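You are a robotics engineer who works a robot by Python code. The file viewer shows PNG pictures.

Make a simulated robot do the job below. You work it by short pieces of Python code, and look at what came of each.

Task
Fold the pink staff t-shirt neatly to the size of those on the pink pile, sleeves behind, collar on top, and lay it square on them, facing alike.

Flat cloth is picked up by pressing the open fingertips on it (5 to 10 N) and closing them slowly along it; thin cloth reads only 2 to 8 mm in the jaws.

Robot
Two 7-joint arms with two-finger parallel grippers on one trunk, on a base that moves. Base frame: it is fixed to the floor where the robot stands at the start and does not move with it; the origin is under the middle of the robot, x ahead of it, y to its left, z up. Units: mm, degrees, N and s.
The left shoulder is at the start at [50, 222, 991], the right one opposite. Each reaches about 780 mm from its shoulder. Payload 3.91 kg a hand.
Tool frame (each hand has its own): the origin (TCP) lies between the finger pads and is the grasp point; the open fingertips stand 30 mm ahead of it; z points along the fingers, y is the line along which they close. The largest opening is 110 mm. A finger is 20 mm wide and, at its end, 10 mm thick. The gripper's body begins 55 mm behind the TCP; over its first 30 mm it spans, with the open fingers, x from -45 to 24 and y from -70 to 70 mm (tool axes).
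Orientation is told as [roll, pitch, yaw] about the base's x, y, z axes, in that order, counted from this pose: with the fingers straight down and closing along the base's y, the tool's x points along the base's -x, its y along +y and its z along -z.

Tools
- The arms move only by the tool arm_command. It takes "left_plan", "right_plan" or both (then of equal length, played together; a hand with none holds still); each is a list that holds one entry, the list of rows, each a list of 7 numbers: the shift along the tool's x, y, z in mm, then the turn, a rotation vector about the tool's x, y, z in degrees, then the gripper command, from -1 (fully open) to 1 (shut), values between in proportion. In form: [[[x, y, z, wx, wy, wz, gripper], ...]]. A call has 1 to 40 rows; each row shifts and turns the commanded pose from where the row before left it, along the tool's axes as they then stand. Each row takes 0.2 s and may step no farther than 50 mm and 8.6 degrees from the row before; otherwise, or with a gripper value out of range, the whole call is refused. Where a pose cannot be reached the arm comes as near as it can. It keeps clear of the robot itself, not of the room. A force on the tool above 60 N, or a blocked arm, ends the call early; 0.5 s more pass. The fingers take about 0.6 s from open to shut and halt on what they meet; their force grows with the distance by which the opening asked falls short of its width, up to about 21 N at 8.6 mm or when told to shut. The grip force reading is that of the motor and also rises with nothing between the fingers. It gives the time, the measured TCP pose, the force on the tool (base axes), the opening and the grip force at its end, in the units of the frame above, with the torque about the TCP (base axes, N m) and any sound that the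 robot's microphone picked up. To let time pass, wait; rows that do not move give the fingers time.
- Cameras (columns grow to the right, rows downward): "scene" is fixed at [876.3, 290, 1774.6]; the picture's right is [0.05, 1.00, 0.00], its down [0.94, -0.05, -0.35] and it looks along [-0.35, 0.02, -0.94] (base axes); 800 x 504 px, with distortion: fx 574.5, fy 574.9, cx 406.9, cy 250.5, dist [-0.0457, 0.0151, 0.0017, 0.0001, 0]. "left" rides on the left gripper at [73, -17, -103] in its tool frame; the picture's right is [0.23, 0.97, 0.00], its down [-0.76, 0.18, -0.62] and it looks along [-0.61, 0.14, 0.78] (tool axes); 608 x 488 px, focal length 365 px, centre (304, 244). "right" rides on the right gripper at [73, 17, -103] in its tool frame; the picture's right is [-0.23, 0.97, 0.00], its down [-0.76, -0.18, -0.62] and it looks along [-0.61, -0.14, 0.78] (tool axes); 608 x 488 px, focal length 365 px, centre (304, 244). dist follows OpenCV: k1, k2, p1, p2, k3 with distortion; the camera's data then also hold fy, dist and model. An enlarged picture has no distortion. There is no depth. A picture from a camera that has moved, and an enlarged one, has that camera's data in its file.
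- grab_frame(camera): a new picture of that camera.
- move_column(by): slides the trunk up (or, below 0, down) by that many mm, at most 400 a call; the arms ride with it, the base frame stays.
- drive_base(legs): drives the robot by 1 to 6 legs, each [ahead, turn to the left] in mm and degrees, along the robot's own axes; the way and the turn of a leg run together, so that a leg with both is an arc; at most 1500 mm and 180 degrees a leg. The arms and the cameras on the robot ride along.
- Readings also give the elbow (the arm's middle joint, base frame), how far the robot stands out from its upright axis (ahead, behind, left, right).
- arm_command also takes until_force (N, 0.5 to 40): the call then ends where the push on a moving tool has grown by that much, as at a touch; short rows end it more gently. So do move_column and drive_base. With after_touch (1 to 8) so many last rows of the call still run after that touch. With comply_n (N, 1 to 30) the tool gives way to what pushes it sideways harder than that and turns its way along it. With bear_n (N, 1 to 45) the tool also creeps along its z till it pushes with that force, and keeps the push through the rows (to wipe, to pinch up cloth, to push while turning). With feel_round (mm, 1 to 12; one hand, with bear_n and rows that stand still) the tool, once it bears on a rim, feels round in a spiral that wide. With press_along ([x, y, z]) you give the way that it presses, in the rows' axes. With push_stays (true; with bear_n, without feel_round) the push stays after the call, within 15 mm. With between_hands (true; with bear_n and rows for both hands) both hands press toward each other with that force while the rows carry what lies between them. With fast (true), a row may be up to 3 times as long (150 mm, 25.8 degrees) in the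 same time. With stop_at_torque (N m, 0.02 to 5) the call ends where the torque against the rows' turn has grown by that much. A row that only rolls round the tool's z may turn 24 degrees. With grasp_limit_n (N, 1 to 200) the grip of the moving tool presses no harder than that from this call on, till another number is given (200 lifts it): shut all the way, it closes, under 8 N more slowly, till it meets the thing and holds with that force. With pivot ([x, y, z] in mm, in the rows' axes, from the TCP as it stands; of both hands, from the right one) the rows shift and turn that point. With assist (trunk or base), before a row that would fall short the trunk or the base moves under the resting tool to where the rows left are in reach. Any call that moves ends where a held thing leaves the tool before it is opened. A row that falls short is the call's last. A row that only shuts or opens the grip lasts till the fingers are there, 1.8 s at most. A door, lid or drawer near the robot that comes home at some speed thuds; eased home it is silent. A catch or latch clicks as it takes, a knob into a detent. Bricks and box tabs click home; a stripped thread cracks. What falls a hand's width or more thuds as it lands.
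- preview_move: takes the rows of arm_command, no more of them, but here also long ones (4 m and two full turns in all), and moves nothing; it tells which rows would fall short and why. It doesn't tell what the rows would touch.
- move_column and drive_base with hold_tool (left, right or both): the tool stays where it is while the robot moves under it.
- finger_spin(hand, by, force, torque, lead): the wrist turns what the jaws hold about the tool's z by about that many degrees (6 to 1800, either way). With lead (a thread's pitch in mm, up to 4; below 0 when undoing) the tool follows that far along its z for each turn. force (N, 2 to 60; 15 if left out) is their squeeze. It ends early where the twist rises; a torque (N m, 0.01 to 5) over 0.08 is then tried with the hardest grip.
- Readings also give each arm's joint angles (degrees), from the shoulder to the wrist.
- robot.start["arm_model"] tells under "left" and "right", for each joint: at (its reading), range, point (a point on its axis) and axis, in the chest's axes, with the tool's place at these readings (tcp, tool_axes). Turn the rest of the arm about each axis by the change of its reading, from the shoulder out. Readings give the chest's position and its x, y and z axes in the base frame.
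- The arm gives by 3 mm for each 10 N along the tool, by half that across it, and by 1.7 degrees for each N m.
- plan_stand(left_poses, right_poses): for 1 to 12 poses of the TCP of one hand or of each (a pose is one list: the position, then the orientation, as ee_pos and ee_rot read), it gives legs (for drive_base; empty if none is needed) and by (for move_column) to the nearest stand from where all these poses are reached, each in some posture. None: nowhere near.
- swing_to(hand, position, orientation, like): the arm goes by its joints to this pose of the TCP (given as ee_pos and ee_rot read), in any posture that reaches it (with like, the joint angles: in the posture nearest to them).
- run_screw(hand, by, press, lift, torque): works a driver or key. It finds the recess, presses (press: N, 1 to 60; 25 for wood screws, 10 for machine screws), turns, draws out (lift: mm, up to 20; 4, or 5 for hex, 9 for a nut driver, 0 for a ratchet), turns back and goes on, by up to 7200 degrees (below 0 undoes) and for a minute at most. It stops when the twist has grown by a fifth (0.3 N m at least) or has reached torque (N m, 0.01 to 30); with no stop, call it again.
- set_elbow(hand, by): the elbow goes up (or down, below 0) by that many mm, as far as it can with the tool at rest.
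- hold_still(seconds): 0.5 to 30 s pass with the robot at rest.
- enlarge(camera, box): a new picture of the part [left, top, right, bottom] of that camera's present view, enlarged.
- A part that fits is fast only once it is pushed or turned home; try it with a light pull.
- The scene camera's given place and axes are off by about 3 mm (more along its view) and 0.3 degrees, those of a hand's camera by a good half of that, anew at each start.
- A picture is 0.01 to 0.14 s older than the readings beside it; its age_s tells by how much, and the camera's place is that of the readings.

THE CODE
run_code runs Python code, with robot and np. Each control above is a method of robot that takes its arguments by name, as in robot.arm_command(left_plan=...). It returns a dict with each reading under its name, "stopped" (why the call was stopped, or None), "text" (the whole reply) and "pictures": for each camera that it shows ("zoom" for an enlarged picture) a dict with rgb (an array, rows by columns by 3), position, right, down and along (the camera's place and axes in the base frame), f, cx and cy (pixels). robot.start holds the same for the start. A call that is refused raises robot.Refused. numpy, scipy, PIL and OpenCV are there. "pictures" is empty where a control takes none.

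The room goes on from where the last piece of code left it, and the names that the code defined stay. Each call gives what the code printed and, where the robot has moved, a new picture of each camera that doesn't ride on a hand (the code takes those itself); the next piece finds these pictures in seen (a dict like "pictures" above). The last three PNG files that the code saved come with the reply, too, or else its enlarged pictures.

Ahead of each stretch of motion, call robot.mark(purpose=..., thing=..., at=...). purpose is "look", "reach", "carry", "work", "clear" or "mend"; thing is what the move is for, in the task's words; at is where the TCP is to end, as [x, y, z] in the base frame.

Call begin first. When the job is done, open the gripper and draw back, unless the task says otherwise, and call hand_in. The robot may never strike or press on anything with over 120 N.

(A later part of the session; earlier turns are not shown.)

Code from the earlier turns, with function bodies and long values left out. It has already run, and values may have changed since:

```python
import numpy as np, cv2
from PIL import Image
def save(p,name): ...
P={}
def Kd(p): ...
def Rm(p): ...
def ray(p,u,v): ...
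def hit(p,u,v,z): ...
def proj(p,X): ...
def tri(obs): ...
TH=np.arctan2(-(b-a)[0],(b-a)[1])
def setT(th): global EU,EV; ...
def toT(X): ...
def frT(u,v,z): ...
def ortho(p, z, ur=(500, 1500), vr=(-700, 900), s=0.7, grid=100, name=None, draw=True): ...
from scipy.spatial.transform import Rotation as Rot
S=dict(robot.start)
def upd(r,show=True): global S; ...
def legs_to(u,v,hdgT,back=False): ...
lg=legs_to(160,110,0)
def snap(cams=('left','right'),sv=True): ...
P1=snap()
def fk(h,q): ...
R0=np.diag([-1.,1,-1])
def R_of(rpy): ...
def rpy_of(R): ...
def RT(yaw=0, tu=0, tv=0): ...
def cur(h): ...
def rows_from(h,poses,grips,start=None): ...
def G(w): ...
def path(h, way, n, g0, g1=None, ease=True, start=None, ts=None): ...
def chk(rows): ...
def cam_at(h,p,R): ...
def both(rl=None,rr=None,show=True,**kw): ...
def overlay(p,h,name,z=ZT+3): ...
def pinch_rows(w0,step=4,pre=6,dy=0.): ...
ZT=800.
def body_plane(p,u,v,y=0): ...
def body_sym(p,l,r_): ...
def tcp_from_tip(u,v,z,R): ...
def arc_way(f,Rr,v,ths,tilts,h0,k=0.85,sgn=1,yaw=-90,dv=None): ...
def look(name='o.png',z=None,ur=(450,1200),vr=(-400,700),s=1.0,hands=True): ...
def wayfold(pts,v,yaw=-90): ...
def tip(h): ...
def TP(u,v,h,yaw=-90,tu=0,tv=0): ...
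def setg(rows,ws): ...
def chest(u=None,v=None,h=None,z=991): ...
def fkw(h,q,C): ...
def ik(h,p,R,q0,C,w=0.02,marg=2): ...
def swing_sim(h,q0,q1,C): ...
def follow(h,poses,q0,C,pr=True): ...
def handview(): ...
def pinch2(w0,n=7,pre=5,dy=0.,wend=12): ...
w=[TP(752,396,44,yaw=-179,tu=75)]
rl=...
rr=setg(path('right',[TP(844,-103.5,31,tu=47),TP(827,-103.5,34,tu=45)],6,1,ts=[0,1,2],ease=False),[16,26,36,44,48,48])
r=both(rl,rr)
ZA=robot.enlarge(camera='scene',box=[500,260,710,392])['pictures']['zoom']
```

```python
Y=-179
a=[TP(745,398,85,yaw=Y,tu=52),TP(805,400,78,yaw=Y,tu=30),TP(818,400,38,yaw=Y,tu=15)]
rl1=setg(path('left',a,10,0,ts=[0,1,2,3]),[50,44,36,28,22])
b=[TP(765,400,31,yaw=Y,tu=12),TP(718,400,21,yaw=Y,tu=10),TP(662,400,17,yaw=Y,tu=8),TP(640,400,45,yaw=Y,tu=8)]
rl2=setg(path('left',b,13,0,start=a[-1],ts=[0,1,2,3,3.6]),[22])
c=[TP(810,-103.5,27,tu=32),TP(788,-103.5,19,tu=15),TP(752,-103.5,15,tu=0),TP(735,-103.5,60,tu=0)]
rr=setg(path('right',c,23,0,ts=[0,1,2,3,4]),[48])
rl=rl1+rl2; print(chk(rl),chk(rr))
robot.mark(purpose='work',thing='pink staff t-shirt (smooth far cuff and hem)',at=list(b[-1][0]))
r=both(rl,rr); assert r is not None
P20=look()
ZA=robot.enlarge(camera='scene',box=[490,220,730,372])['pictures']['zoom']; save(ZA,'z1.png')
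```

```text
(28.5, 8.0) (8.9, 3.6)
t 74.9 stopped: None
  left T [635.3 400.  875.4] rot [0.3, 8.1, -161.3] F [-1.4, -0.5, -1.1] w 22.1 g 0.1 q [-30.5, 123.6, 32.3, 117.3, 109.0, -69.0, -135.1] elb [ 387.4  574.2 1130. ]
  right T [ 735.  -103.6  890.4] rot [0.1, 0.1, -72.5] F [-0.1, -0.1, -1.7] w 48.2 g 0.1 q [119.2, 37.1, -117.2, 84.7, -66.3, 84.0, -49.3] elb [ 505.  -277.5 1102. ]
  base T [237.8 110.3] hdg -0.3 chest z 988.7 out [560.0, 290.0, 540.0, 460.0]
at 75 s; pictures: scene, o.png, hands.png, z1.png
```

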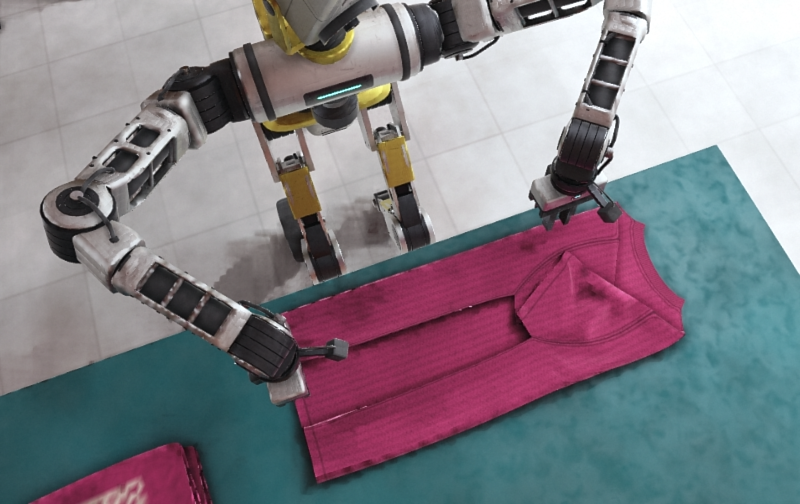

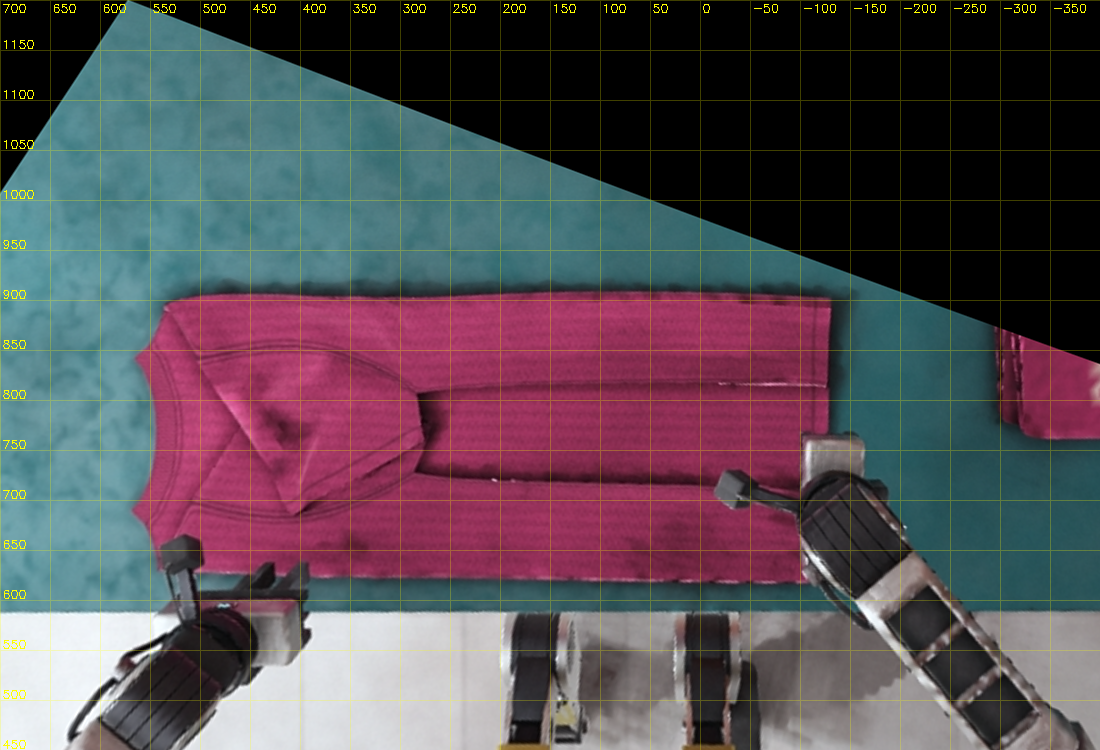

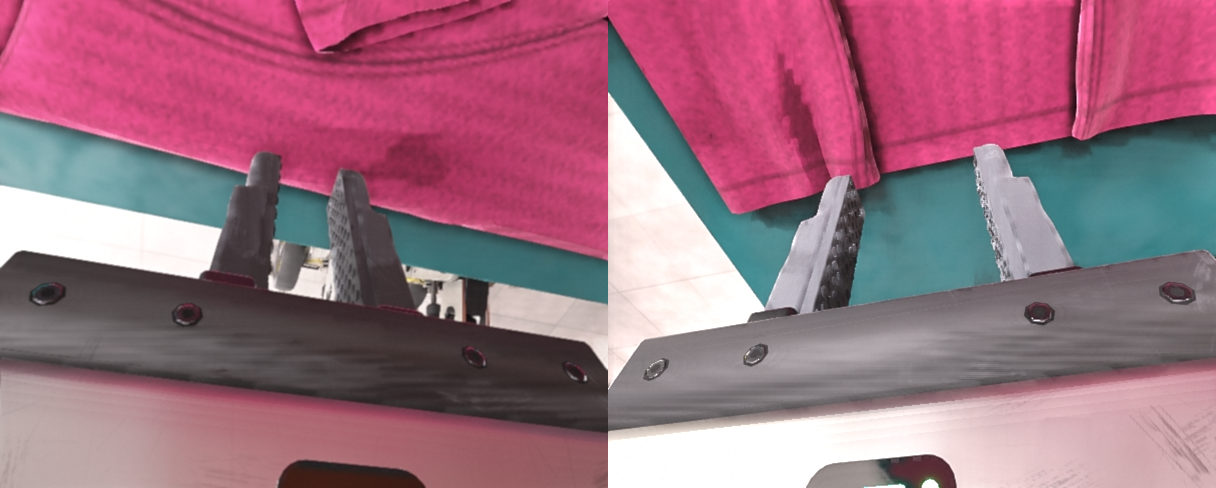

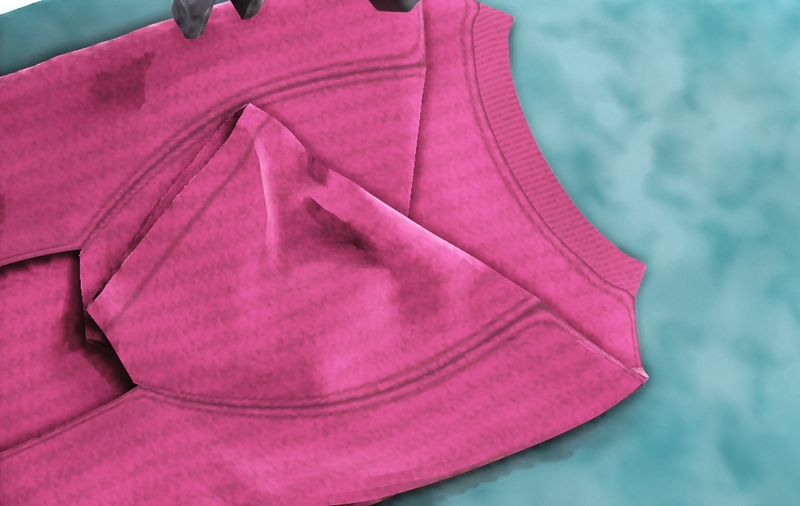

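```python
def remap(pose,Cf,Ct):
    M=Ct[1]@Cf[1].T; return (Ct[0]+M@(pose[0]-Cf[0]),M@pose[1])
Cn=chest(); qL=np.array(S['left_joint angles']); qR=np.array(S['right_joint angles'])
def TQ(u,v,h,tu=0,tv=0,yaw=180):
    # lean tu about the closing axis first, then tilt tv about the table's u axis
    R=(Rot.from_rotvec([0,0,TH])*Rot.from_rotvec(np.radians([tv,0,0]))*Rot.from_rotvec(np.radians([0,-tu,0]))*Rot.from_rotvec([0,0,np.radians(yaw)])).as_matrix()@R0
    return (tcp_from_tip(u,v,ZT+h,R),R)
for ua,hd in ((390,-90),):
  for ahead in (200,260,320):
    for lean in (15,30,40):
        Ch=chest(ua,520+ahead,hd,989)
        out=[]
        for nm,ps in (('grasp',[TQ(657,520,5,tu=lean)]),('mid',[TQ(657,520,150,tu=lean,tv=30)]),('end',[TQ(657,520,30,tu=lean,tv=55)])):
            s,e=ik('right',*ps[0],qR,Ch); out.append((nm,s.round().tolist(),round(e,1)))
        print(ahead,lean,out)
```

```text
200 15 [('grasp', [98.0, -21.0, -90.0, 94.0, -90.0, 66.0, 26.0], 28.0), ('mid', [119.0, -21.0, -90.0, 69.0, -31.0, 72.0, -0.0], 13.1), ('end', [83.0, -21.0, -90.0, 63.0, -41.0, 76.0, -4.0], 15.8)]
200 30 [('grasp', [104.0, -20.0, -96.0, 100.0, -96.0, 52.0, 36.0], 0.0), ('mid', [119.0, -14.0, -92.0, 82.0, -32.0, 54.0, 2.0], 0.0), ('end', [89.0, -15.0, -99.0, 75.0, -29.0, 56.0, -9.0], 0.0)]
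200 40 [('grasp', [85.0, -14.0, -90.0, 107.0, -117.0, 59.0, 37.0], 0.0), ('mid', [119.0, -8.0, -93.0, 93.0, -34.0, 39.0, 4.0], 0.0), ('end', [88.0, -8.0, -100.0, 86.0, -31.0, 41.0, -8.0], 0.0)]
260 15 [('grasp', [97.0, -21.0, -90.0, 84.0, -88.0, 70.0, 15.0], 16.5), ('mid', [114.0, -21.0, -90.0, 59.0, -35.0, 79.0, -6.0], 18.8), ('end', [84.0, -21.0, -90.0, 53.0, -39.0, 81.0, -11.0], 26.3)]
260 30 [('grasp', [109.0, -17.0, -102.0, 93.0, -83.0, 44.0, 21.0], 0.0), ('mid', [114.0, -15.0, -92.0, 70.0, -32.0, 63.0, -6.0], 0.0), ('end', [87.0, -17.0, -97.0, 59.0, -28.0, 68.0, -15.0], 0.0)]
260 40 [('grasp', [91.0, -10.0, -94.0, 100.0, -106.0, 49.0, 27.0], 0.0), ('mid', [113.0, -8.0, -93.0, 82.0, -35.0, 48.0, -3.0], 0.0), ('end', [86.0, -9.0, -97.0, 72.0, -29.0, 53.0, -14.0], 0.0)]
320 15 [('grasp', [95.0, -21.0, -90.0, 73.0, -86.0, 72.0, 4.0], 12.6), ('mid', [111.0, -21.0, -90.0, 50.0, -38.0, 83.0, -12.0], 30.7), ('end', [85.0, -21.0, -90.0, 43.0, -39.0, 85.0, -16.0], 43.4)]
320 30 [('grasp', [109.0, -16.0, -105.0, 83.0, -71.0, 43.0, 5.0], 0.0), ('mid', [110.0, -18.0, -92.0, 53.0, -33.0, 74.0, -14.0], 0.0), ('end', [83.0, -21.0, -90.0, 41.0, -36.0, 80.0, -18.0], 7.1)]
320 40 [('grasp', [101.0, -9.0, -102.0, 91.0, -87.0, 37.0, 12.0], 0.0), ('mid', [109.0, -10.0, -92.0, 68.0, -34.0, 58.0, -11.0], 0.0), ('end', [84.0, -14.0, -95.0, 54.0, -28.0, 66.0, -19.0], 0.0)]
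at 75 s; pictures: none, as the robot has not moved
```

```python
Ch=chest(390,728,-90,989)
for hh in (70,120):
    PL=remap(TQ(877,516,hh,tu=0),Ch,Cn)
    for q0 in ([140,80,-130,110,110,-80,-20],[100,80,-100,110,110,-80,-20]):
        qb,e=ik('left',*PL,q0,Cn); print(hh,toT(PL[0]),qb,round(e,2)); swing_sim('left',qL,qb,Cn)
```

```text
70 [447.2 597.2 899.7] [ 100.7  114.   -75.7  120.3   98.8 -113.   -82.5] 0.03
0.0 tcp [634.9 400.  874.9] z [ 14.   -0.2 -99. ] elb [ 387.9  574.5 1129.6] wr [ 608.5  400.5 1063.1]
0.1 tcp [622.7 448.4 900.3] z [ 15.6  10.2 -98.2] elb [ 352.8  579.2 1142.2] wr [ 593.1  429.1 1087. ]
0.2 tcp [603.  491.9 922.6] z [ 15.5  17.8 -97.2] elb [ 316.7  584.  1146.2] wr [ 573.6  458.2 1107.3]
0.3 tcp [577.6 529.2 939.2] z [ 14.   22.5 -96.4] elb [ 281.6  588.6 1141.9] wr [ 550.9  486.5 1122.4]
0.4 tcp [549.3 559.1 948.5] z [ 11.8  24.3 -96.3] elb [ 249.4  593.  1129.9] wr [ 526.8  513.1 1131.5]
0.5 tcp [521.1 581.5 950.4] z [  9.4  23.4 -96.8] elb [ 221.7  597.2 1111.3] wr [ 503.2  537.1 1134.2]
0.6 tcp [495.5 596.3 945.6] z [  7.1  20.4 -97.7] elb [ 200.   601.  1087.4] wr [ 482.   557.7 1131.2]
0.7 tcp [474.7 604.2 936.1] z [  5.1  15.8 -98.6] elb [ 185.   604.5 1060. ] wr [ 465.   574.3 1123.4]
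0.8 tcp [459.7 606.2 923.8] z [  3.3  10.4 -99.4] elb [ 177.2  607.6 1030.8] wr [ 453.3  586.5 1112.6]
0.9 tcp [450.7 603.4 911. ] z [  1.7   4.9 -99.9] elb [ 176.7  610.3 1001.7] wr [ 447.4  594.2 1100.7]
1.0 tcp [447.2 597.2 899.7] z [  -0.    0. -100.] elb [183.  612.6 974.3] wr [ 447.2  597.2 1089.7]
70 [447.2 597.2 899.7] [ 100.7  114.   -75.6  120.3   98.8 -113.   -82.5] 0.01
0.0 tcp [634.9 400.  874.9] z [ 14.   -0.2 -99. ] elb [ 387.9  574.5 1129.6] wr [ 608.5  400.5 1063.1]
0.1 tcp [622.7 448.4 900.3] z [ 15.6  10.2 -98.2] elb [ 352.8  579.2 1142.2] wr [ 593.1  429.1 1087. ]
0.2 tcp [603.  491.9 922.6] z [ 15.5  17.8 -97.2] elb [ 316.7  584.  1146.2] wr [ 573.6  458.2 1107.3]
0.3 tcp [577.6 529.2 939.2] z [ 14.   22.5 -96.4] elb [ 281.6  588.6 1141.9] wr [ 550.9  486.5 1122.4]
0.4 tcp [549.3 559.1 948.5] z [ 11.8  24.3 -96.3] elb [ 249.4  593.  1129.9] wr [ 526.8  513.1 1131.5]
0.5 tcp [521.1 581.5 950.3] z [  9.4  23.4 -96.8] elb [ 221.8  597.2 1111.3] wr [ 503.2  537.1 1134.2]
0.6 tcp [495.5 596.3 945.6] z [  7.1  20.4 -97.7] elb [ 200.   601.  1087.4] wr [ 482.   557.7 1131.2]
0.7 tcp [474.7 604.2 936.1] z [  5.1  15.8 -98.6] elb [ 185.   604.5 1060. ] wr [ 465.   574.3 1123.4]
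0.8 tcp [459.7 606.2 923.8] z [  3.3  10.4 -99.4] elb [ 177.2  607.6 1030.9] wr [ 453.3  586.5 1112.6]
0.9 tcp [450.7 603.4 911. ] z [  1.7   4.9 -99.9] elb [ 176.7  610.3 1001.7] wr [ 447.4  594.2 1100.7]
1.0 tcp [447.2 597.2 899.7] z [  -0.    0. -100.] elb [183.  612.6 974.3] wr [ 447.2  597.2 1089.7]
120 [447.2 597.2 949.7] [  78.7  113.8  -51.4  115.8  107.5 -113.   -82.8] 0.04
0.0 tcp [634.9 400.  874.9] z [ 14.   -0.2 -99. ] elb [ 387.9  574.5 1129.6] wr [ 608.5  400.5 1063.1]
0.1 tcp [625.  439.8 899.3] z [ 15.    8.  -98.6] elb [ 358.5  578.9 1140.1] wr [ 596.7  424.7 1086.5]
0.2 tcp [609.5 476.  921.5] z [ 14.7  14.2 -97.9] elb [ 328.5  583.2 1144.6] wr [ 581.5  449.2 1107.5]
0.3 tcp [589.3 507.8 940. ] z [ 13.5  18.2 -97.4] elb [ 299.   587.4 1143.2] wr [ 563.6  473.4 1125.1]
0.4 tcp [566.2 534.7 953.8] z [ 11.7  20.  -97.3] elb [ 271.2  591.5 1136.3] wr [ 543.9  496.8 1138.7]
0.5 tcp [541.8 556.5 962.5] z [  9.6  19.8 -97.5] elb [ 246.1  595.4 1124.5] wr [ 523.5  518.9 1147.9]
0.6 tcp [517.7 573.2 966.3] z [  7.5  17.9 -98.1] elb [ 224.5  599.1 1108.4] wr [ 503.5  539.3 1152.8]
0.7 tcp [495.4 585.  965.9] z [  5.5  14.5 -98.8] elb [ 207.2  602.6 1089.1] wr [ 485.   557.6 1153.6]
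0.8 tcp [475.9 592.5 962.2] z [  3.6  10.1 -99.4] elb [ 194.6  605.8 1067.5] wr [ 469.   573.5 1151.1]
0.9 tcp [459.7 596.3 956.4] z [  1.8   5.1 -99.9] elb [ 186.9  608.8 1044.6] wr [ 456.2  586.7 1146.1]
1.0 tcp [447.2 597.2 949.7] z [   0.    0. -100.] elb [ 184.1  611.5 1021.6] wr [ 447.1  597.2 1139.7]
120 [447.2 597.2 949.7] [  78.7  113.8  -51.4  115.8  107.5 -113.   -82.8] 0.02
0.0 tcp [634.9 400.  874.9] z [ 14.   -0.2 -99. ] elb [ 387.9  574.5 1129.6] wr [ 608.5  400.5 1063.1]
0.1 tcp [625.  439.8 899.3] z [ 15.    8.  -98.6] elb [ 358.5  578.9 1140.1] wr [ 596.7  424.7 1086.5]
0.2 tcp [609.5 476.  921.5] z [ 14.7  14.2 -97.9] elb [ 328.5  583.2 1144.6] wr [ 581.5  449.2 1107.5]
0.3 tcp [589.3 507.8 940. ] z [ 13.5  18.2 -97.4] elb [ 299.   587.4 1143.2] wr [ 563.6  473.4 1125.1]
0.4 tcp [566.2 534.7 953.8] z [ 11.7  20.  -97.3] elb [ 271.2  591.5 1136.3] wr [ 543.9  496.8 1138.7]
0.5 tcp [541.8 556.5 962.5] z [  9.6  19.8 -97.5] elb [ 246.1  595.4 1124.5] wr [ 523.5  518.9 1147.9]
0.6 tcp [517.8 573.1 966.3] z [  7.5  17.9 -98.1] elb [ 224.6  599.1 1108.4] wr [ 503.5  539.3 1152.8]
0.7 tcp [495.4 585.  965.9] z [  5.5  14.5 -98.8] elb [ 207.2  602.6 1089.1] wr [ 485.   557.6 1153.6]
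0.8 tcp [475.9 592.5 962.2] z [  3.6  10.1 -99.4] elb [ 194.6  605.8 1067.5] wr [ 469.   573.4 1151.1]
0.9 tcp [459.7 596.3 956.4] z [  1.8   5.1 -99.9] elb [ 186.9  608.8 1044.6] wr [ 456.3  586.7 1146.1]
1.0 tcp [447.2 597.2 949.7] z [  -0.    0. -100.] elb [ 184.1  611.5 1021.6] wr [ 447.2  597.2 1139.7]
at 75 s; pictures: none, as the robot has not moved
```

```python
def rel(ps,Cf): return [remap(p,Cf,Cn) for p in ps]
def seq(h,ps,n_each,g=0):
    rows=[];st=None
    for p,n in zip(ps,n_each):
        rows+=path(h,[p],n,g,start=st,ease=False); st=p
    return rows
for ahead in (215,250):
  for lean in (32,40):
    C0=chest(390,516+ahead,-90,989); C1=chest(390,516+ahead-460,-90,989)
    L=rel([TQ(877,516,80,tu=0),TQ(877,516,4,tu=0),TQ(877,435,112,tu=0,tv=30)],C0)+rel([TQ(877,-76,30,tu=0,tv=55)],C1)
    Rr=rel([TQ(655,516,80,tu=lean),TQ(655,516,6,tu=lean),TQ(655,435,112,tu=lean,tv=30)],C0)+rel([TQ(655,-76,30,tu=lean,tv=55)],C1)
    rl=seq('left',L,[16,4,8,8]); rr=seq('right',Rr,[16,4,8,8])
    print(ahead,lean,chk(rl),chk(rr),robot.preview_move(left_plan=[rl],right_plan=[rr])['text'])
```

```text
215 32 (19.0, 5.6) (34.0, 3.8) right hand would fall short: row 35, 36 (row 35: joint 2 at its end (1 is at the shoulder); short by 3.0 mm and 1.0 degrees; no clear posture reaches the last pose from here; it does with the base 100.0 mm ahead and 0.0 to the left; it does with the tool turned by [8.0, 2.0, -12.0] degrees about the base axes; with assist the robot looks for a place from which the rows are in reach)
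215 40 (19.0, 5.6) (33.8, 3.8) every row is in reach
250 32 (19.0, 5.6) (32.9, 3.8) left hand would fall short: row 35, 36 (row 35: joint 1, 2, 6 at its end (1 is at the shoulder); short by 8.0 mm and 2.0 degrees; no clear posture reaches the last pose from here; it does with the base 100.0 mm ahead and 0.0 to the left; it does with the tool turned by [9.0, -8.0, -9.0] degrees about the base axes; with assist the robot looks for a place from which the rows are in reach)
right hand would fall short: row 33, 34, 35, 36 (row 33: joint 2 at its end (1 is at the shoulder); short by 10.0 mm and 2.0 degrees; no clear posture reaches the last pose from here; it does with the base 100.0 mm ahead and 0.0 to the left; it does with the tool turned by [16.0, 5.0, -25.0] degrees about the base axes; with assist the robot looks for a place from which the rows are in reach)
250 40 (19.0, 5.6) (32.7, 3.8) left hand would fall short: row 35, 36 (row 35: joint 1, 2, 6 at its end (1 is at the shoulder); short by 8.0 mm and 2.0 degrees; no clear posture reaches the last pose from here; it does with the base 100.0 mm ahead and 0.0 to the left; it does with the tool turned by [9.0, -8.0, -9.0] degrees about the base axes; with assist the robot looks for a place from which the rows are in reach)
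right hand would fall short: row 36 (row 36: joint 2 at its end (1 is at the shoulder); short by 8.0 mm and 2.0 degrees; no clear posture reaches the last pose from here; it does with the base 100.0 mm ahead and 0.0 to the left; it does with the tool turned by [3.0, -8.0, -13.0] degrees about the base axes; with assist the robot looks for a place from which the rows are in reach)
at 75 s; pictures: scene
```

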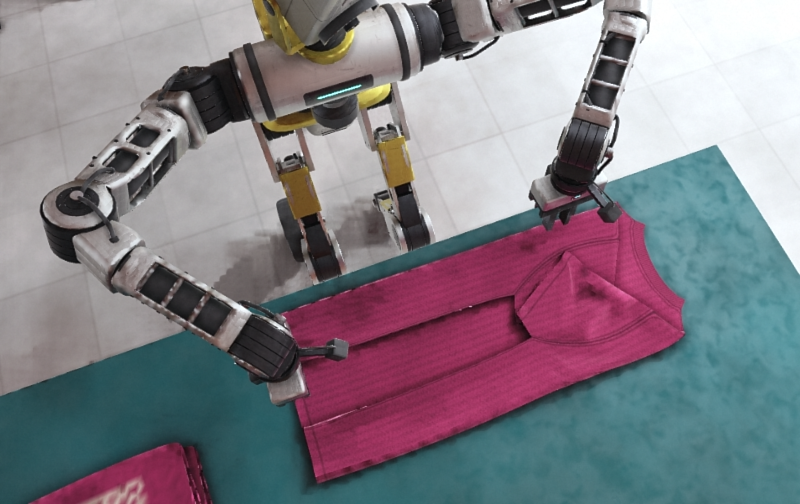

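```python
print(proj(P20['scene'],[frT(200,1050,0),frT(580,1050,0),frT(200,1050,700),frT(580,1050,700),frT(390,730,0)]).round())
print('pink thing',toT(hit(P1['left'],570,325,0)))
Zl=P1['left']
for u,v in ((385,93),(398,90),(387,100)): print('leg',toT(hit(Zl,u,v,0)))
for u,v in ((483,80),(494,75),(484,90)): print('leg0',toT(hit(P['left'],u,v,0)))
# left wheel's outer face at the start
print('wheel',[hit(P['scene'],368,160,z).round() for z in (100,150,200)])
im=Image.fromarray(P1['left']['rgb']).crop((340,60,560,280)).resize((660,660),Image.BICUBIC); im.save('z1.png')
```

```text
[[610. 150.]
 [662. 244.]
 [703.   3.]
 [792. 130.]
 [551. 225.]]
pink thing [1448.4 2000.8    0. ]
leg [633.4 737.8  -0. ]
leg [616.4 772.5   0. ]
leg [651.3 751.1   0. ]
leg0 [629.3 740.1   0. ]
leg0 [617.7 768.9   0. ]
leg0 [658.2 749.5   0. ]
wheel [array([-69., 210., 100.]), array([-40., 212., 150.]), array([-12., 214., 200.])]
at 75 s; pictures: z1.png
```

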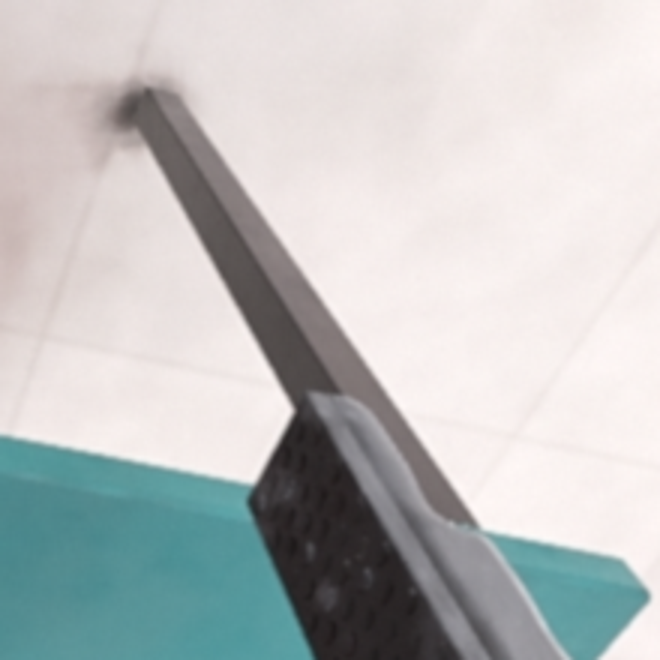

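```python
LEAN=35
C0=chest(372,730,-88,989); C1=chest(372+470*np.cos(np.radians(88)),730-470,-88,989)
L=rel([TQ(877,516,80),TQ(877,516,4),TQ(869,440,108,tv=30)],C0)+rel([TQ(877,-76,30,tv=50)],C1)
Rr=rel([TQ(652,516,80,tu=LEAN),TQ(652,516,6,tu=LEAN),TQ(644,440,108,tu=LEAN,tv=30)],C0)+rel([TQ(652,-76,30,tu=LEAN,tv=45)],C1)
pv=robot.preview_move(left_plan=[seq('left',L,[16,4,8,8])],right_plan=[seq('right',Rr,[16,4,8,8])])['text']; print(pv)
assert 'every row' in pv
print(toT(L[0][0]),toT(Rr[0][0]))
WH=44
mL=(cur('left')[0]*0.6+L[0][0]*0.4+np.array([0,0,25]),L[0][1])
rl=setg(path('left',[mL,L[0]],15,0),[22,30,38,WH]); rr=setg(path('right',[Rr[0]],15,0),[48,WH])
print(chk(rl),chk(rr))
robot.mark(purpose='reach',thing='pink staff t-shirt (shoulder corners)',at=list(TQ(877,516,4)[0]))
r=both(rl,rr); assert r is not None and r['stopped'] is None
lg=legs_to(372,730,-88,back=True); print(lg)
r=upd(robot.drive_base(legs=lg))
print(tip('left'),tip('right'))
P21=look()
```

```text
every row is in reach
[466.7 607.4 909.7] [457.9 365.3 904.3]
(43.5, 9.4) (44.6, 2.9)
Traceback (most recent call last):
  File "code46", line 14, in <module>
    r=both(rl,rr); assert r is not None and r['stopped'] is None
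  File "code11", line 9, in both
    return upd(robot.arm_command(**a,**kw),show)
               ~~~~~~~~~~~~~~~~~^^^^^^^^^^
Refused: row 6 steps farther than a row can; nothing moved
at 75 s; pictures: scene
```

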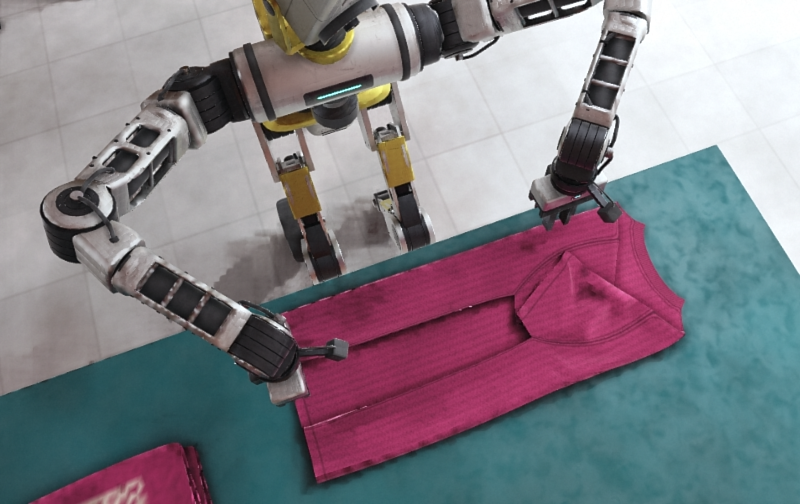

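```python
rl=setg(path('left',[L[0]],16,0),[22,30,38,WH]); rr=setg(path('right',[Rr[0]],16,0),[48,WH])
print(chk(rl),chk(rr))
r=both(rl,rr); assert r is not None and r['stopped'] is None
lg=legs_to(372,730,-88,back=True); print(lg)
r=upd(robot.drive_base(legs=lg))
print(tip('left'),tip('right'))
P21=look()
```

```text
(20.6, 6.7) (41.7, 2.7)
t 78.9 stopped: None
  left T [467.6 608.1 908.8] rot [0.2, 0.0, -75.1] F [-2.2, -0.4, -0.8] w 44.2 g 0.1 q [40.8, 128.5, -43.7, 115.1, 117.3, -81.6, -95.8] elb [ 181.8  573.9 1131. ]
  right T [458.7 365.8 903.3] rot [-0.4, 34.9, -74.9] F [-0.1, -0.3, -1.2] w 44.2 g 0.0 q [129.1, -16.7, -99.9, 98.4, -68.9, 33.7, 26.6] elb [ 503.    -7.4 1163. ]
  base T [237.8 110.3] hdg -0.3 chest z 989.1 out [340.0, 290.0, 600.0, 290.0]
[[0, -101.93720106780688], [-634.1037846274362, 0], [0, 14.218059824367288]]
t 90.8 stopped: stopped in leg 2: the robot was blocked (the scanner: something stands in the base's way); the commanded pose is now the measured one
  left T [781.7 271.3 909.3] rot [0.1, 0.0, -177.4] F [-0.2, 2.3, -0.4] w 44.2 g 0.1 q [40.7, 128.5, -43.5, 115.1, 117.3, -81.8, -95.3] elb [ 811.8  556.9 1131. ]
  right T [547.4 333.3 903.3] rot [-0.4, 34.9, -177.6] F [-0.3, 0.3, -0.3] w 44.2 g 0.0 q [129.1, -16.7, -99.9, 98.4, -69.0, 33.7, 26.6] elb [ 172.8  372.3 1163. ]
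  base T [348.  608.6] hdg -102.9 chest z 989.2 out [340.0, 290.0, 600.0, 290.0]
[781.7 271.3 879.3] [564.  329.  878.7]
at 91 s; pictures: scene, o.png, hands.png
```

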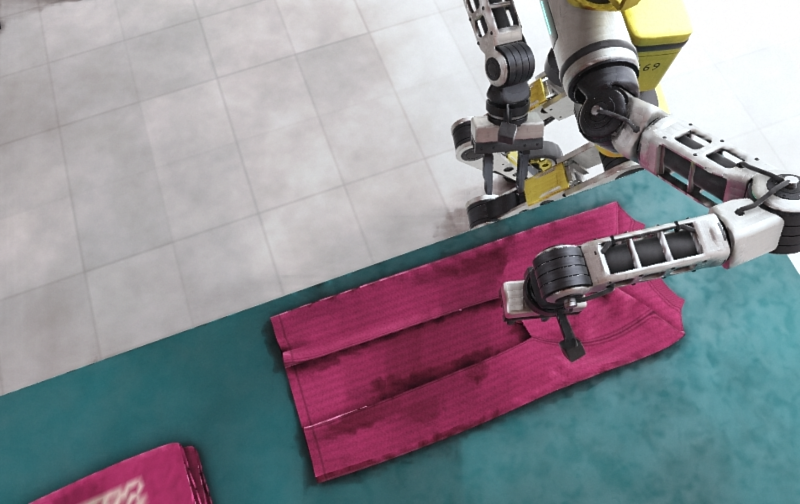

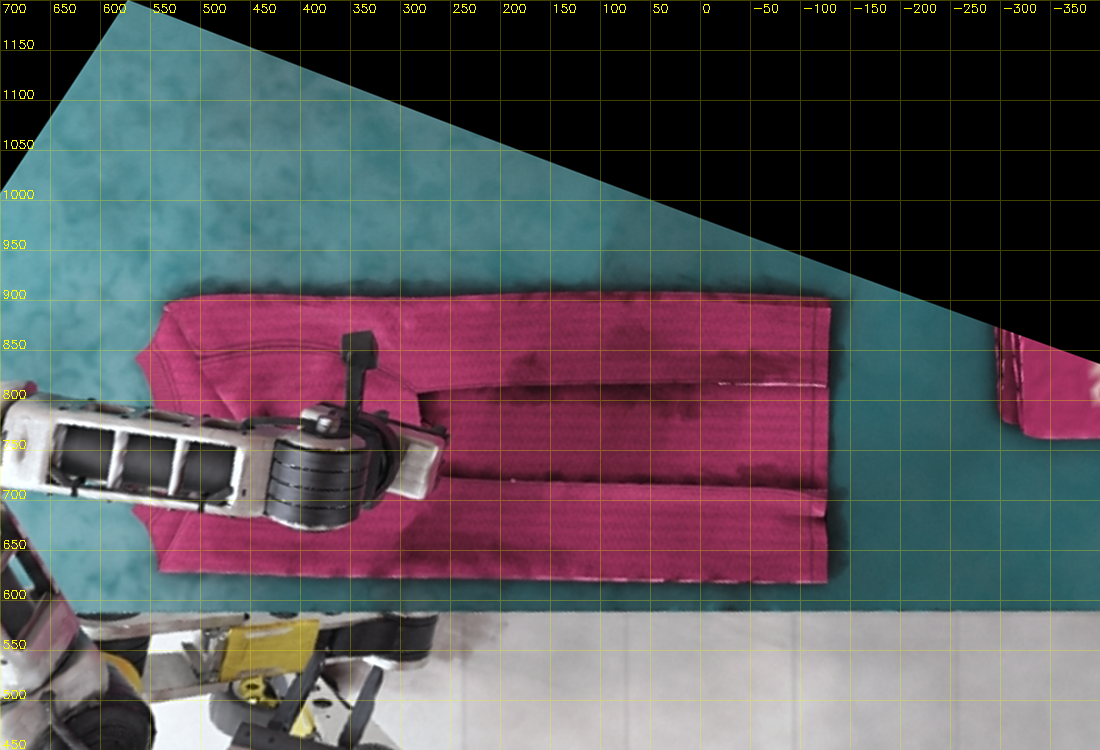

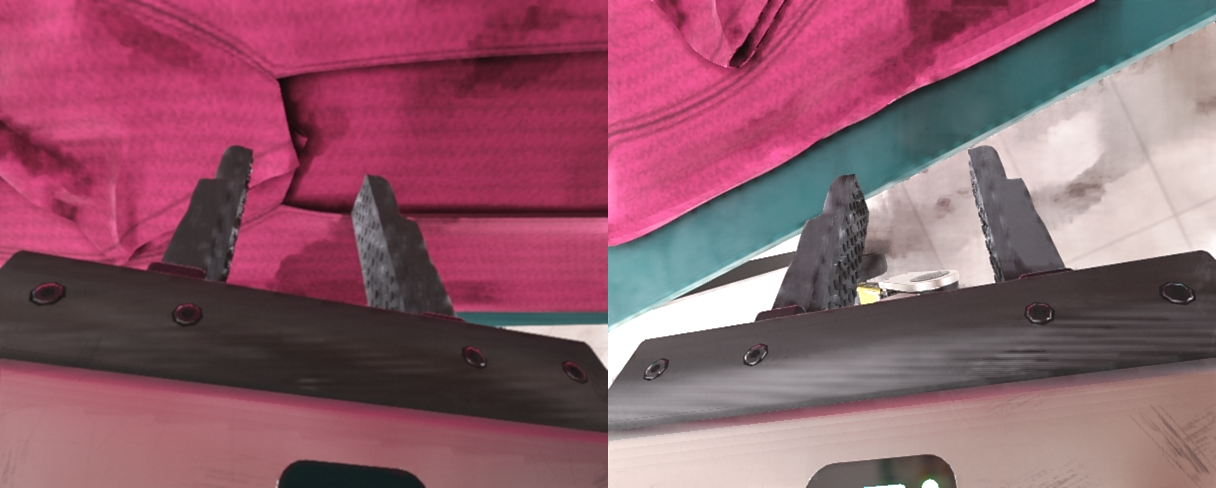

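```python
robot.mark(purpose='reach',thing='pink staff t-shirt (shoulder corners)',at=list(TQ(877,516,80)[0]))
r=upd(robot.drive_base(legs=[[0,7.2],[-112,0],[0,9.7]]))
print(tip('left'),tip('right'))
P21=look()
```

```text
t 93.5 stopped: stopped in leg 2: the robot was blocked (the scanner: something stands in the base's way); the commanded pose is now the measured one
  left T [820.  327.6 909.4] rot [0.1, 0.0, -170.2] F [-0.6, 0.9, -2.1] w 44.2 g 0.1 q [40.7, 128.5, -43.5, 115.1, 117.3, -81.8, -95.2] elb [ 814.3  614.8 1131. ]
  right T [580.  360.4 903.2] rot [-0.4, 34.9, -170.5] F [0.8, 0.5, -1.7] w 44.2 g 0.1 q [129.1, -16.7, -99.9, 98.5, -69.0, 33.7, 26.7] elb [ 203.2  352.2 1163. ]
  base T [349.9 609.1] hdg -95.8 chest z 989.2 out [340.0, 290.0, 600.0, 290.0]
[820.  327.6 879.4] [597.  358.3 878.6]
at 94 s; pictures: scene, o.png, hands.png
```

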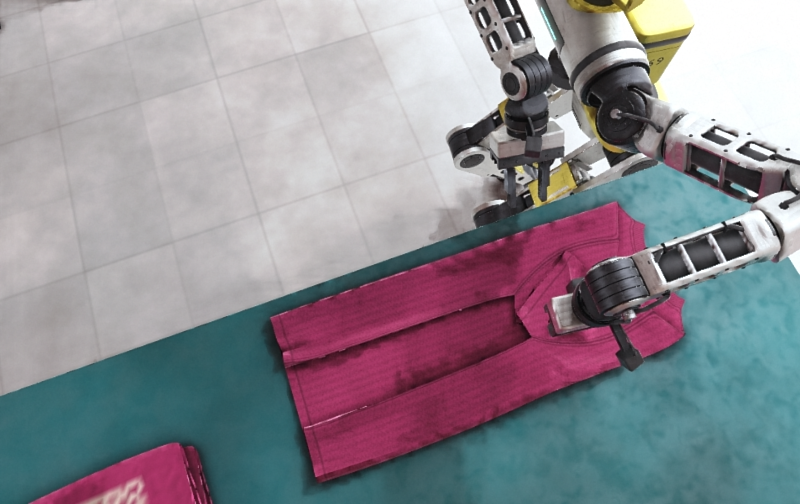

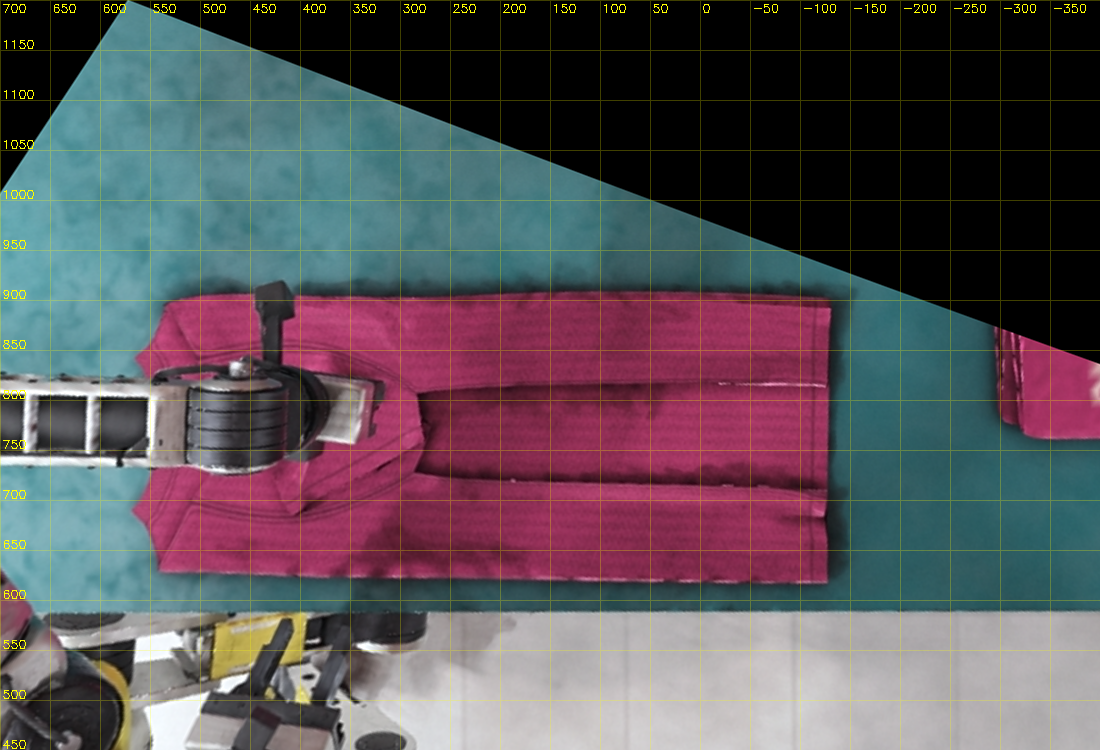

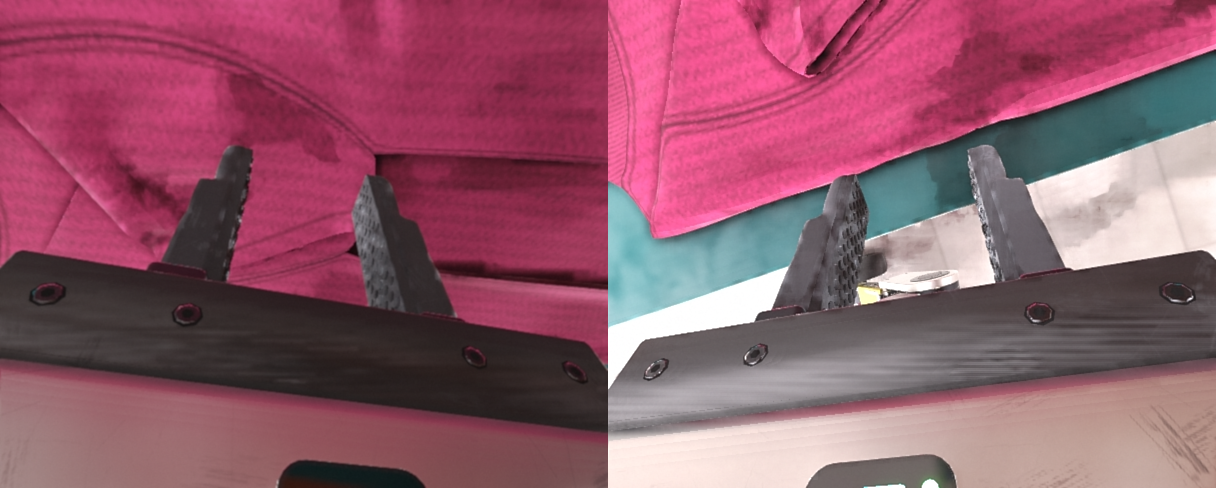

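```python
Cn=chest(); print(toT(S['chest position']))
bu,bv=toT(S['chest position'])[:2]
for hd in (-70,-62,-54):
  for lean in (33,):
    Ca=chest(bu,bv,hd,989); Cb=chest(bu,bv,-86,989); Cm=chest(bu,bv,(hd-86)/2,989); Cc=chest(bu+430*np.cos(np.radians(86)),bv-429,-86,989)
    pl=TQ(863,400,110,tv=28); pr=TQ(638,400,110,tu=lean,tv=28)
    L=rel([TQ(877,516,50),TQ(877,516,4),pl],Ca)+rel([pl],Cm)+rel([pl],Cb)+rel([TQ(877,-76,30,tv=50)],Cc)
    Rr=rel([TQ(652,516,50,tu=lean),TQ(652,516,6,tu=lean),pr],Ca)+rel([pr],Cm)+rel([pr],Cb)+rel([TQ(652,-76,30,tu=lean,tv=45)],Cc)
    n=[8,3,8,5,5,7]
    print(hd,lean,robot.preview_move(left_plan=[seq('left',L,n)],right_plan=[seq('right',Rr,n)])['text'])
```

```text
[347.8 608.2 989.2]
-70 33 every row is in reach
-62 33 every row is in reach
-54 33 left hand would fall short: row 26, 27, 28, 29 (row 26: joint 3, 6 at its end (1 is at the shoulder); short by 10.0 mm and 1.0 degrees; another posture of the arm reaches the last pose; with assist the robot looks for a place from which the rows are in reach)
at 94 s; pictures: scene
```

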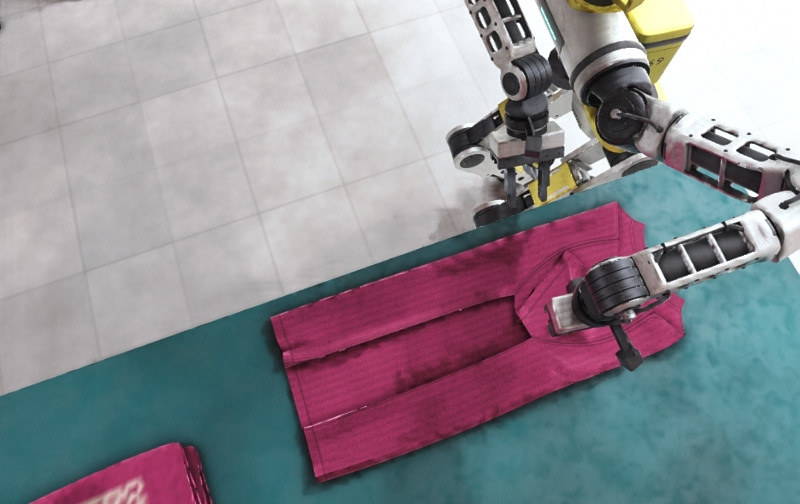

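```python
LEAN=33
robot.mark(purpose='reach',thing='pink staff t-shirt (shoulder corners)',at=list(TQ(877,516,16)[0]))
r=upd(robot.drive_base(legs=[[0,28.5]])); assert r['stopped'] is None
print(tip('left'),tip('right'))
rl=setg(path('left',[TQ(876,516,45),TQ(876,516,20)],8,0),[WH]); rr=setg(path('right',[TQ(647,517,45,tu=LEAN),TQ(649,517,24,tu=LEAN)],8,0),[WH])
print(chk(rl),chk(rr))
r=both(rl,rr); assert r is not None and r['stopped'] is None
P22=handview()
```

```text
t 95.4 stopped: None
  left T [896.7 588.4 909.2] rot [0.1, 0.0, -141.5] F [0.1, 0.3, -1.0] w 44.2 g 0.0 q [40.7, 128.4, -43.4, 115.1, 117.3, -81.8, -95.1] elb [ 754.6  838.  1131. ]
  right T [670.3 502.8 903.1] rot [-0.4, 34.8, -141.8] F [-0.2, 0.6, -0.5] w 44.2 g 0.0 q [129.2, -16.7, -99.9, 98.6, -69.0, 33.7, 26.8] elb [ 344.5  315.1 1163. ]
  base T [345.5 610. ] hdg -66.7 chest z 989.1 out [340.0, 290.0, 600.0, 290.0]
[896.7 588.4 879.2] [686.2 509.  878.5]
(17.4, 3.8) (14.7, 3.7)
t 98.2 stopped: None
  left T [875.9 516.4 849.4] rot [-0.1, -0.2, -162.7] F [-0.1, 0.7, -0.2] w 44.2 g 0.2 q [29.8, 113.0, -34.2, 118.0, 106.9, -79.0, -99.2] elb [ 812.9  793.5 1089. ]
  right T [633.2 517.5 849. ] rot [-0.1, 33.3, -162.4] F [1.1, -0.3, -0.4] w 44.2 g 0.1 q [111.1, -19.8, -93.9, 110.0, -107.9, 59.6, 73.5] elb [ 373.5  287.1 1086. ]
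  base T [345.5 610.1] hdg -66.7 chest z 989.0 out [380.0, 290.0, 560.0, 290.0]
at 98 s; pictures: scene, hands.png
```

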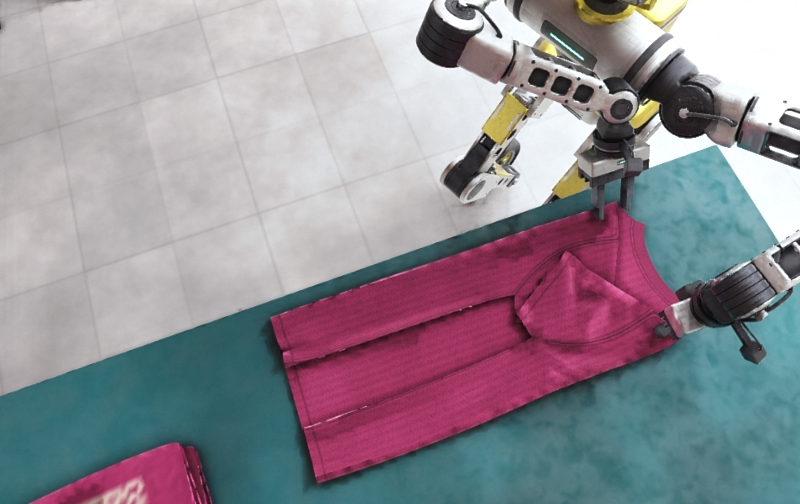

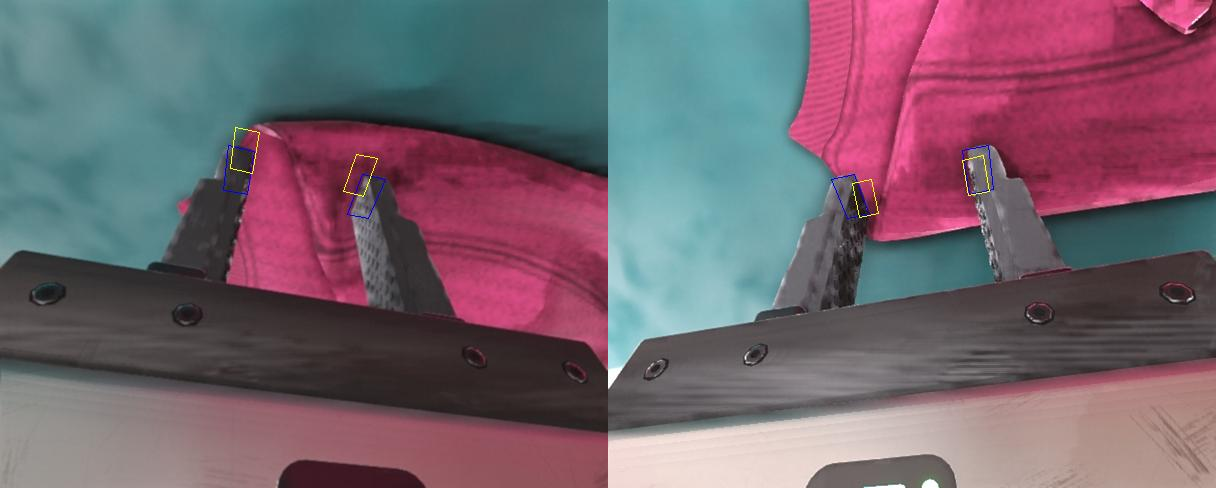

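```python
for nm,(u,v) in {'corner':(258,124),'neck tip':(178,207)}.items(): print('L',nm,toT(hit(P22['left'],u,v,ZT+5)))
for nm,(u,v) in {'corner':(262,240),'neck tip':(181,133),'neck base':(222,165)}.items(): print('R',nm,toT(hit(P22['right'],u,v,ZT+4)))
rl=pinch2(WH,n=8,pre=7,dy=1); rr=pinch2(WH,n=8,pre=7,dy=1)
for rows,h,d in ((rl,'left',(-3,-4,-6)),(rr,'right',(0,-3.5,-8))):
    p,R=cur(h); dd=R.T@frT(*d)
    for i in (0,1):
        for k in range(3): rows[i][k]+=float(dd[k]/2)
robot.mark(purpose='reach',thing='pink staff t-shirt (pinch shoulder corners)',at=list(frT(873,493,834)))
r=upd(robot.arm_command(left_plan=[rl],right_plan=[rr],bear_n=7))
print(tip('left'),tip('right'))
P23=look()
```

```text
L corner [891.1 539.1 805. ]
L neck tip [842.3 570.6 805. ]
R corner [629.1 545.3 804. ]
R neck tip [686.9 574.1 804. ]
R neck base [668.  557.3 804. ]
t 102.0 stopped: None
  left T [872.9 493.5 834.1] rot [0.2, -0.1, -162.3] F [-1.0, 3.3, 6.1] w 5.2 g 4.2 q [25.6, 106.0, -28.9, 116.7, 102.0, -81.3, -94.5] elb [ 831.8  777.  1062. ]
  right T [639.9 496.2 833.9] rot [-0.1, 33.5, -162.4] F [-1.5, 2.0, 8.3] w 6.5 g 7.6 q [108.8, -17.9, -97.3, 108.9, -109.9, 56.9, 71.2] elb [ 367.   276.5 1076. ]
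  base T [345.5 610.1] hdg -66.7 chest z 989.0 out [380.0, 290.0, 580.0, 290.0]
[872.9 493.4 804.1] [656.5 496.3 808.9]
at 102 s; pictures: scene, o.png, hands.png
```

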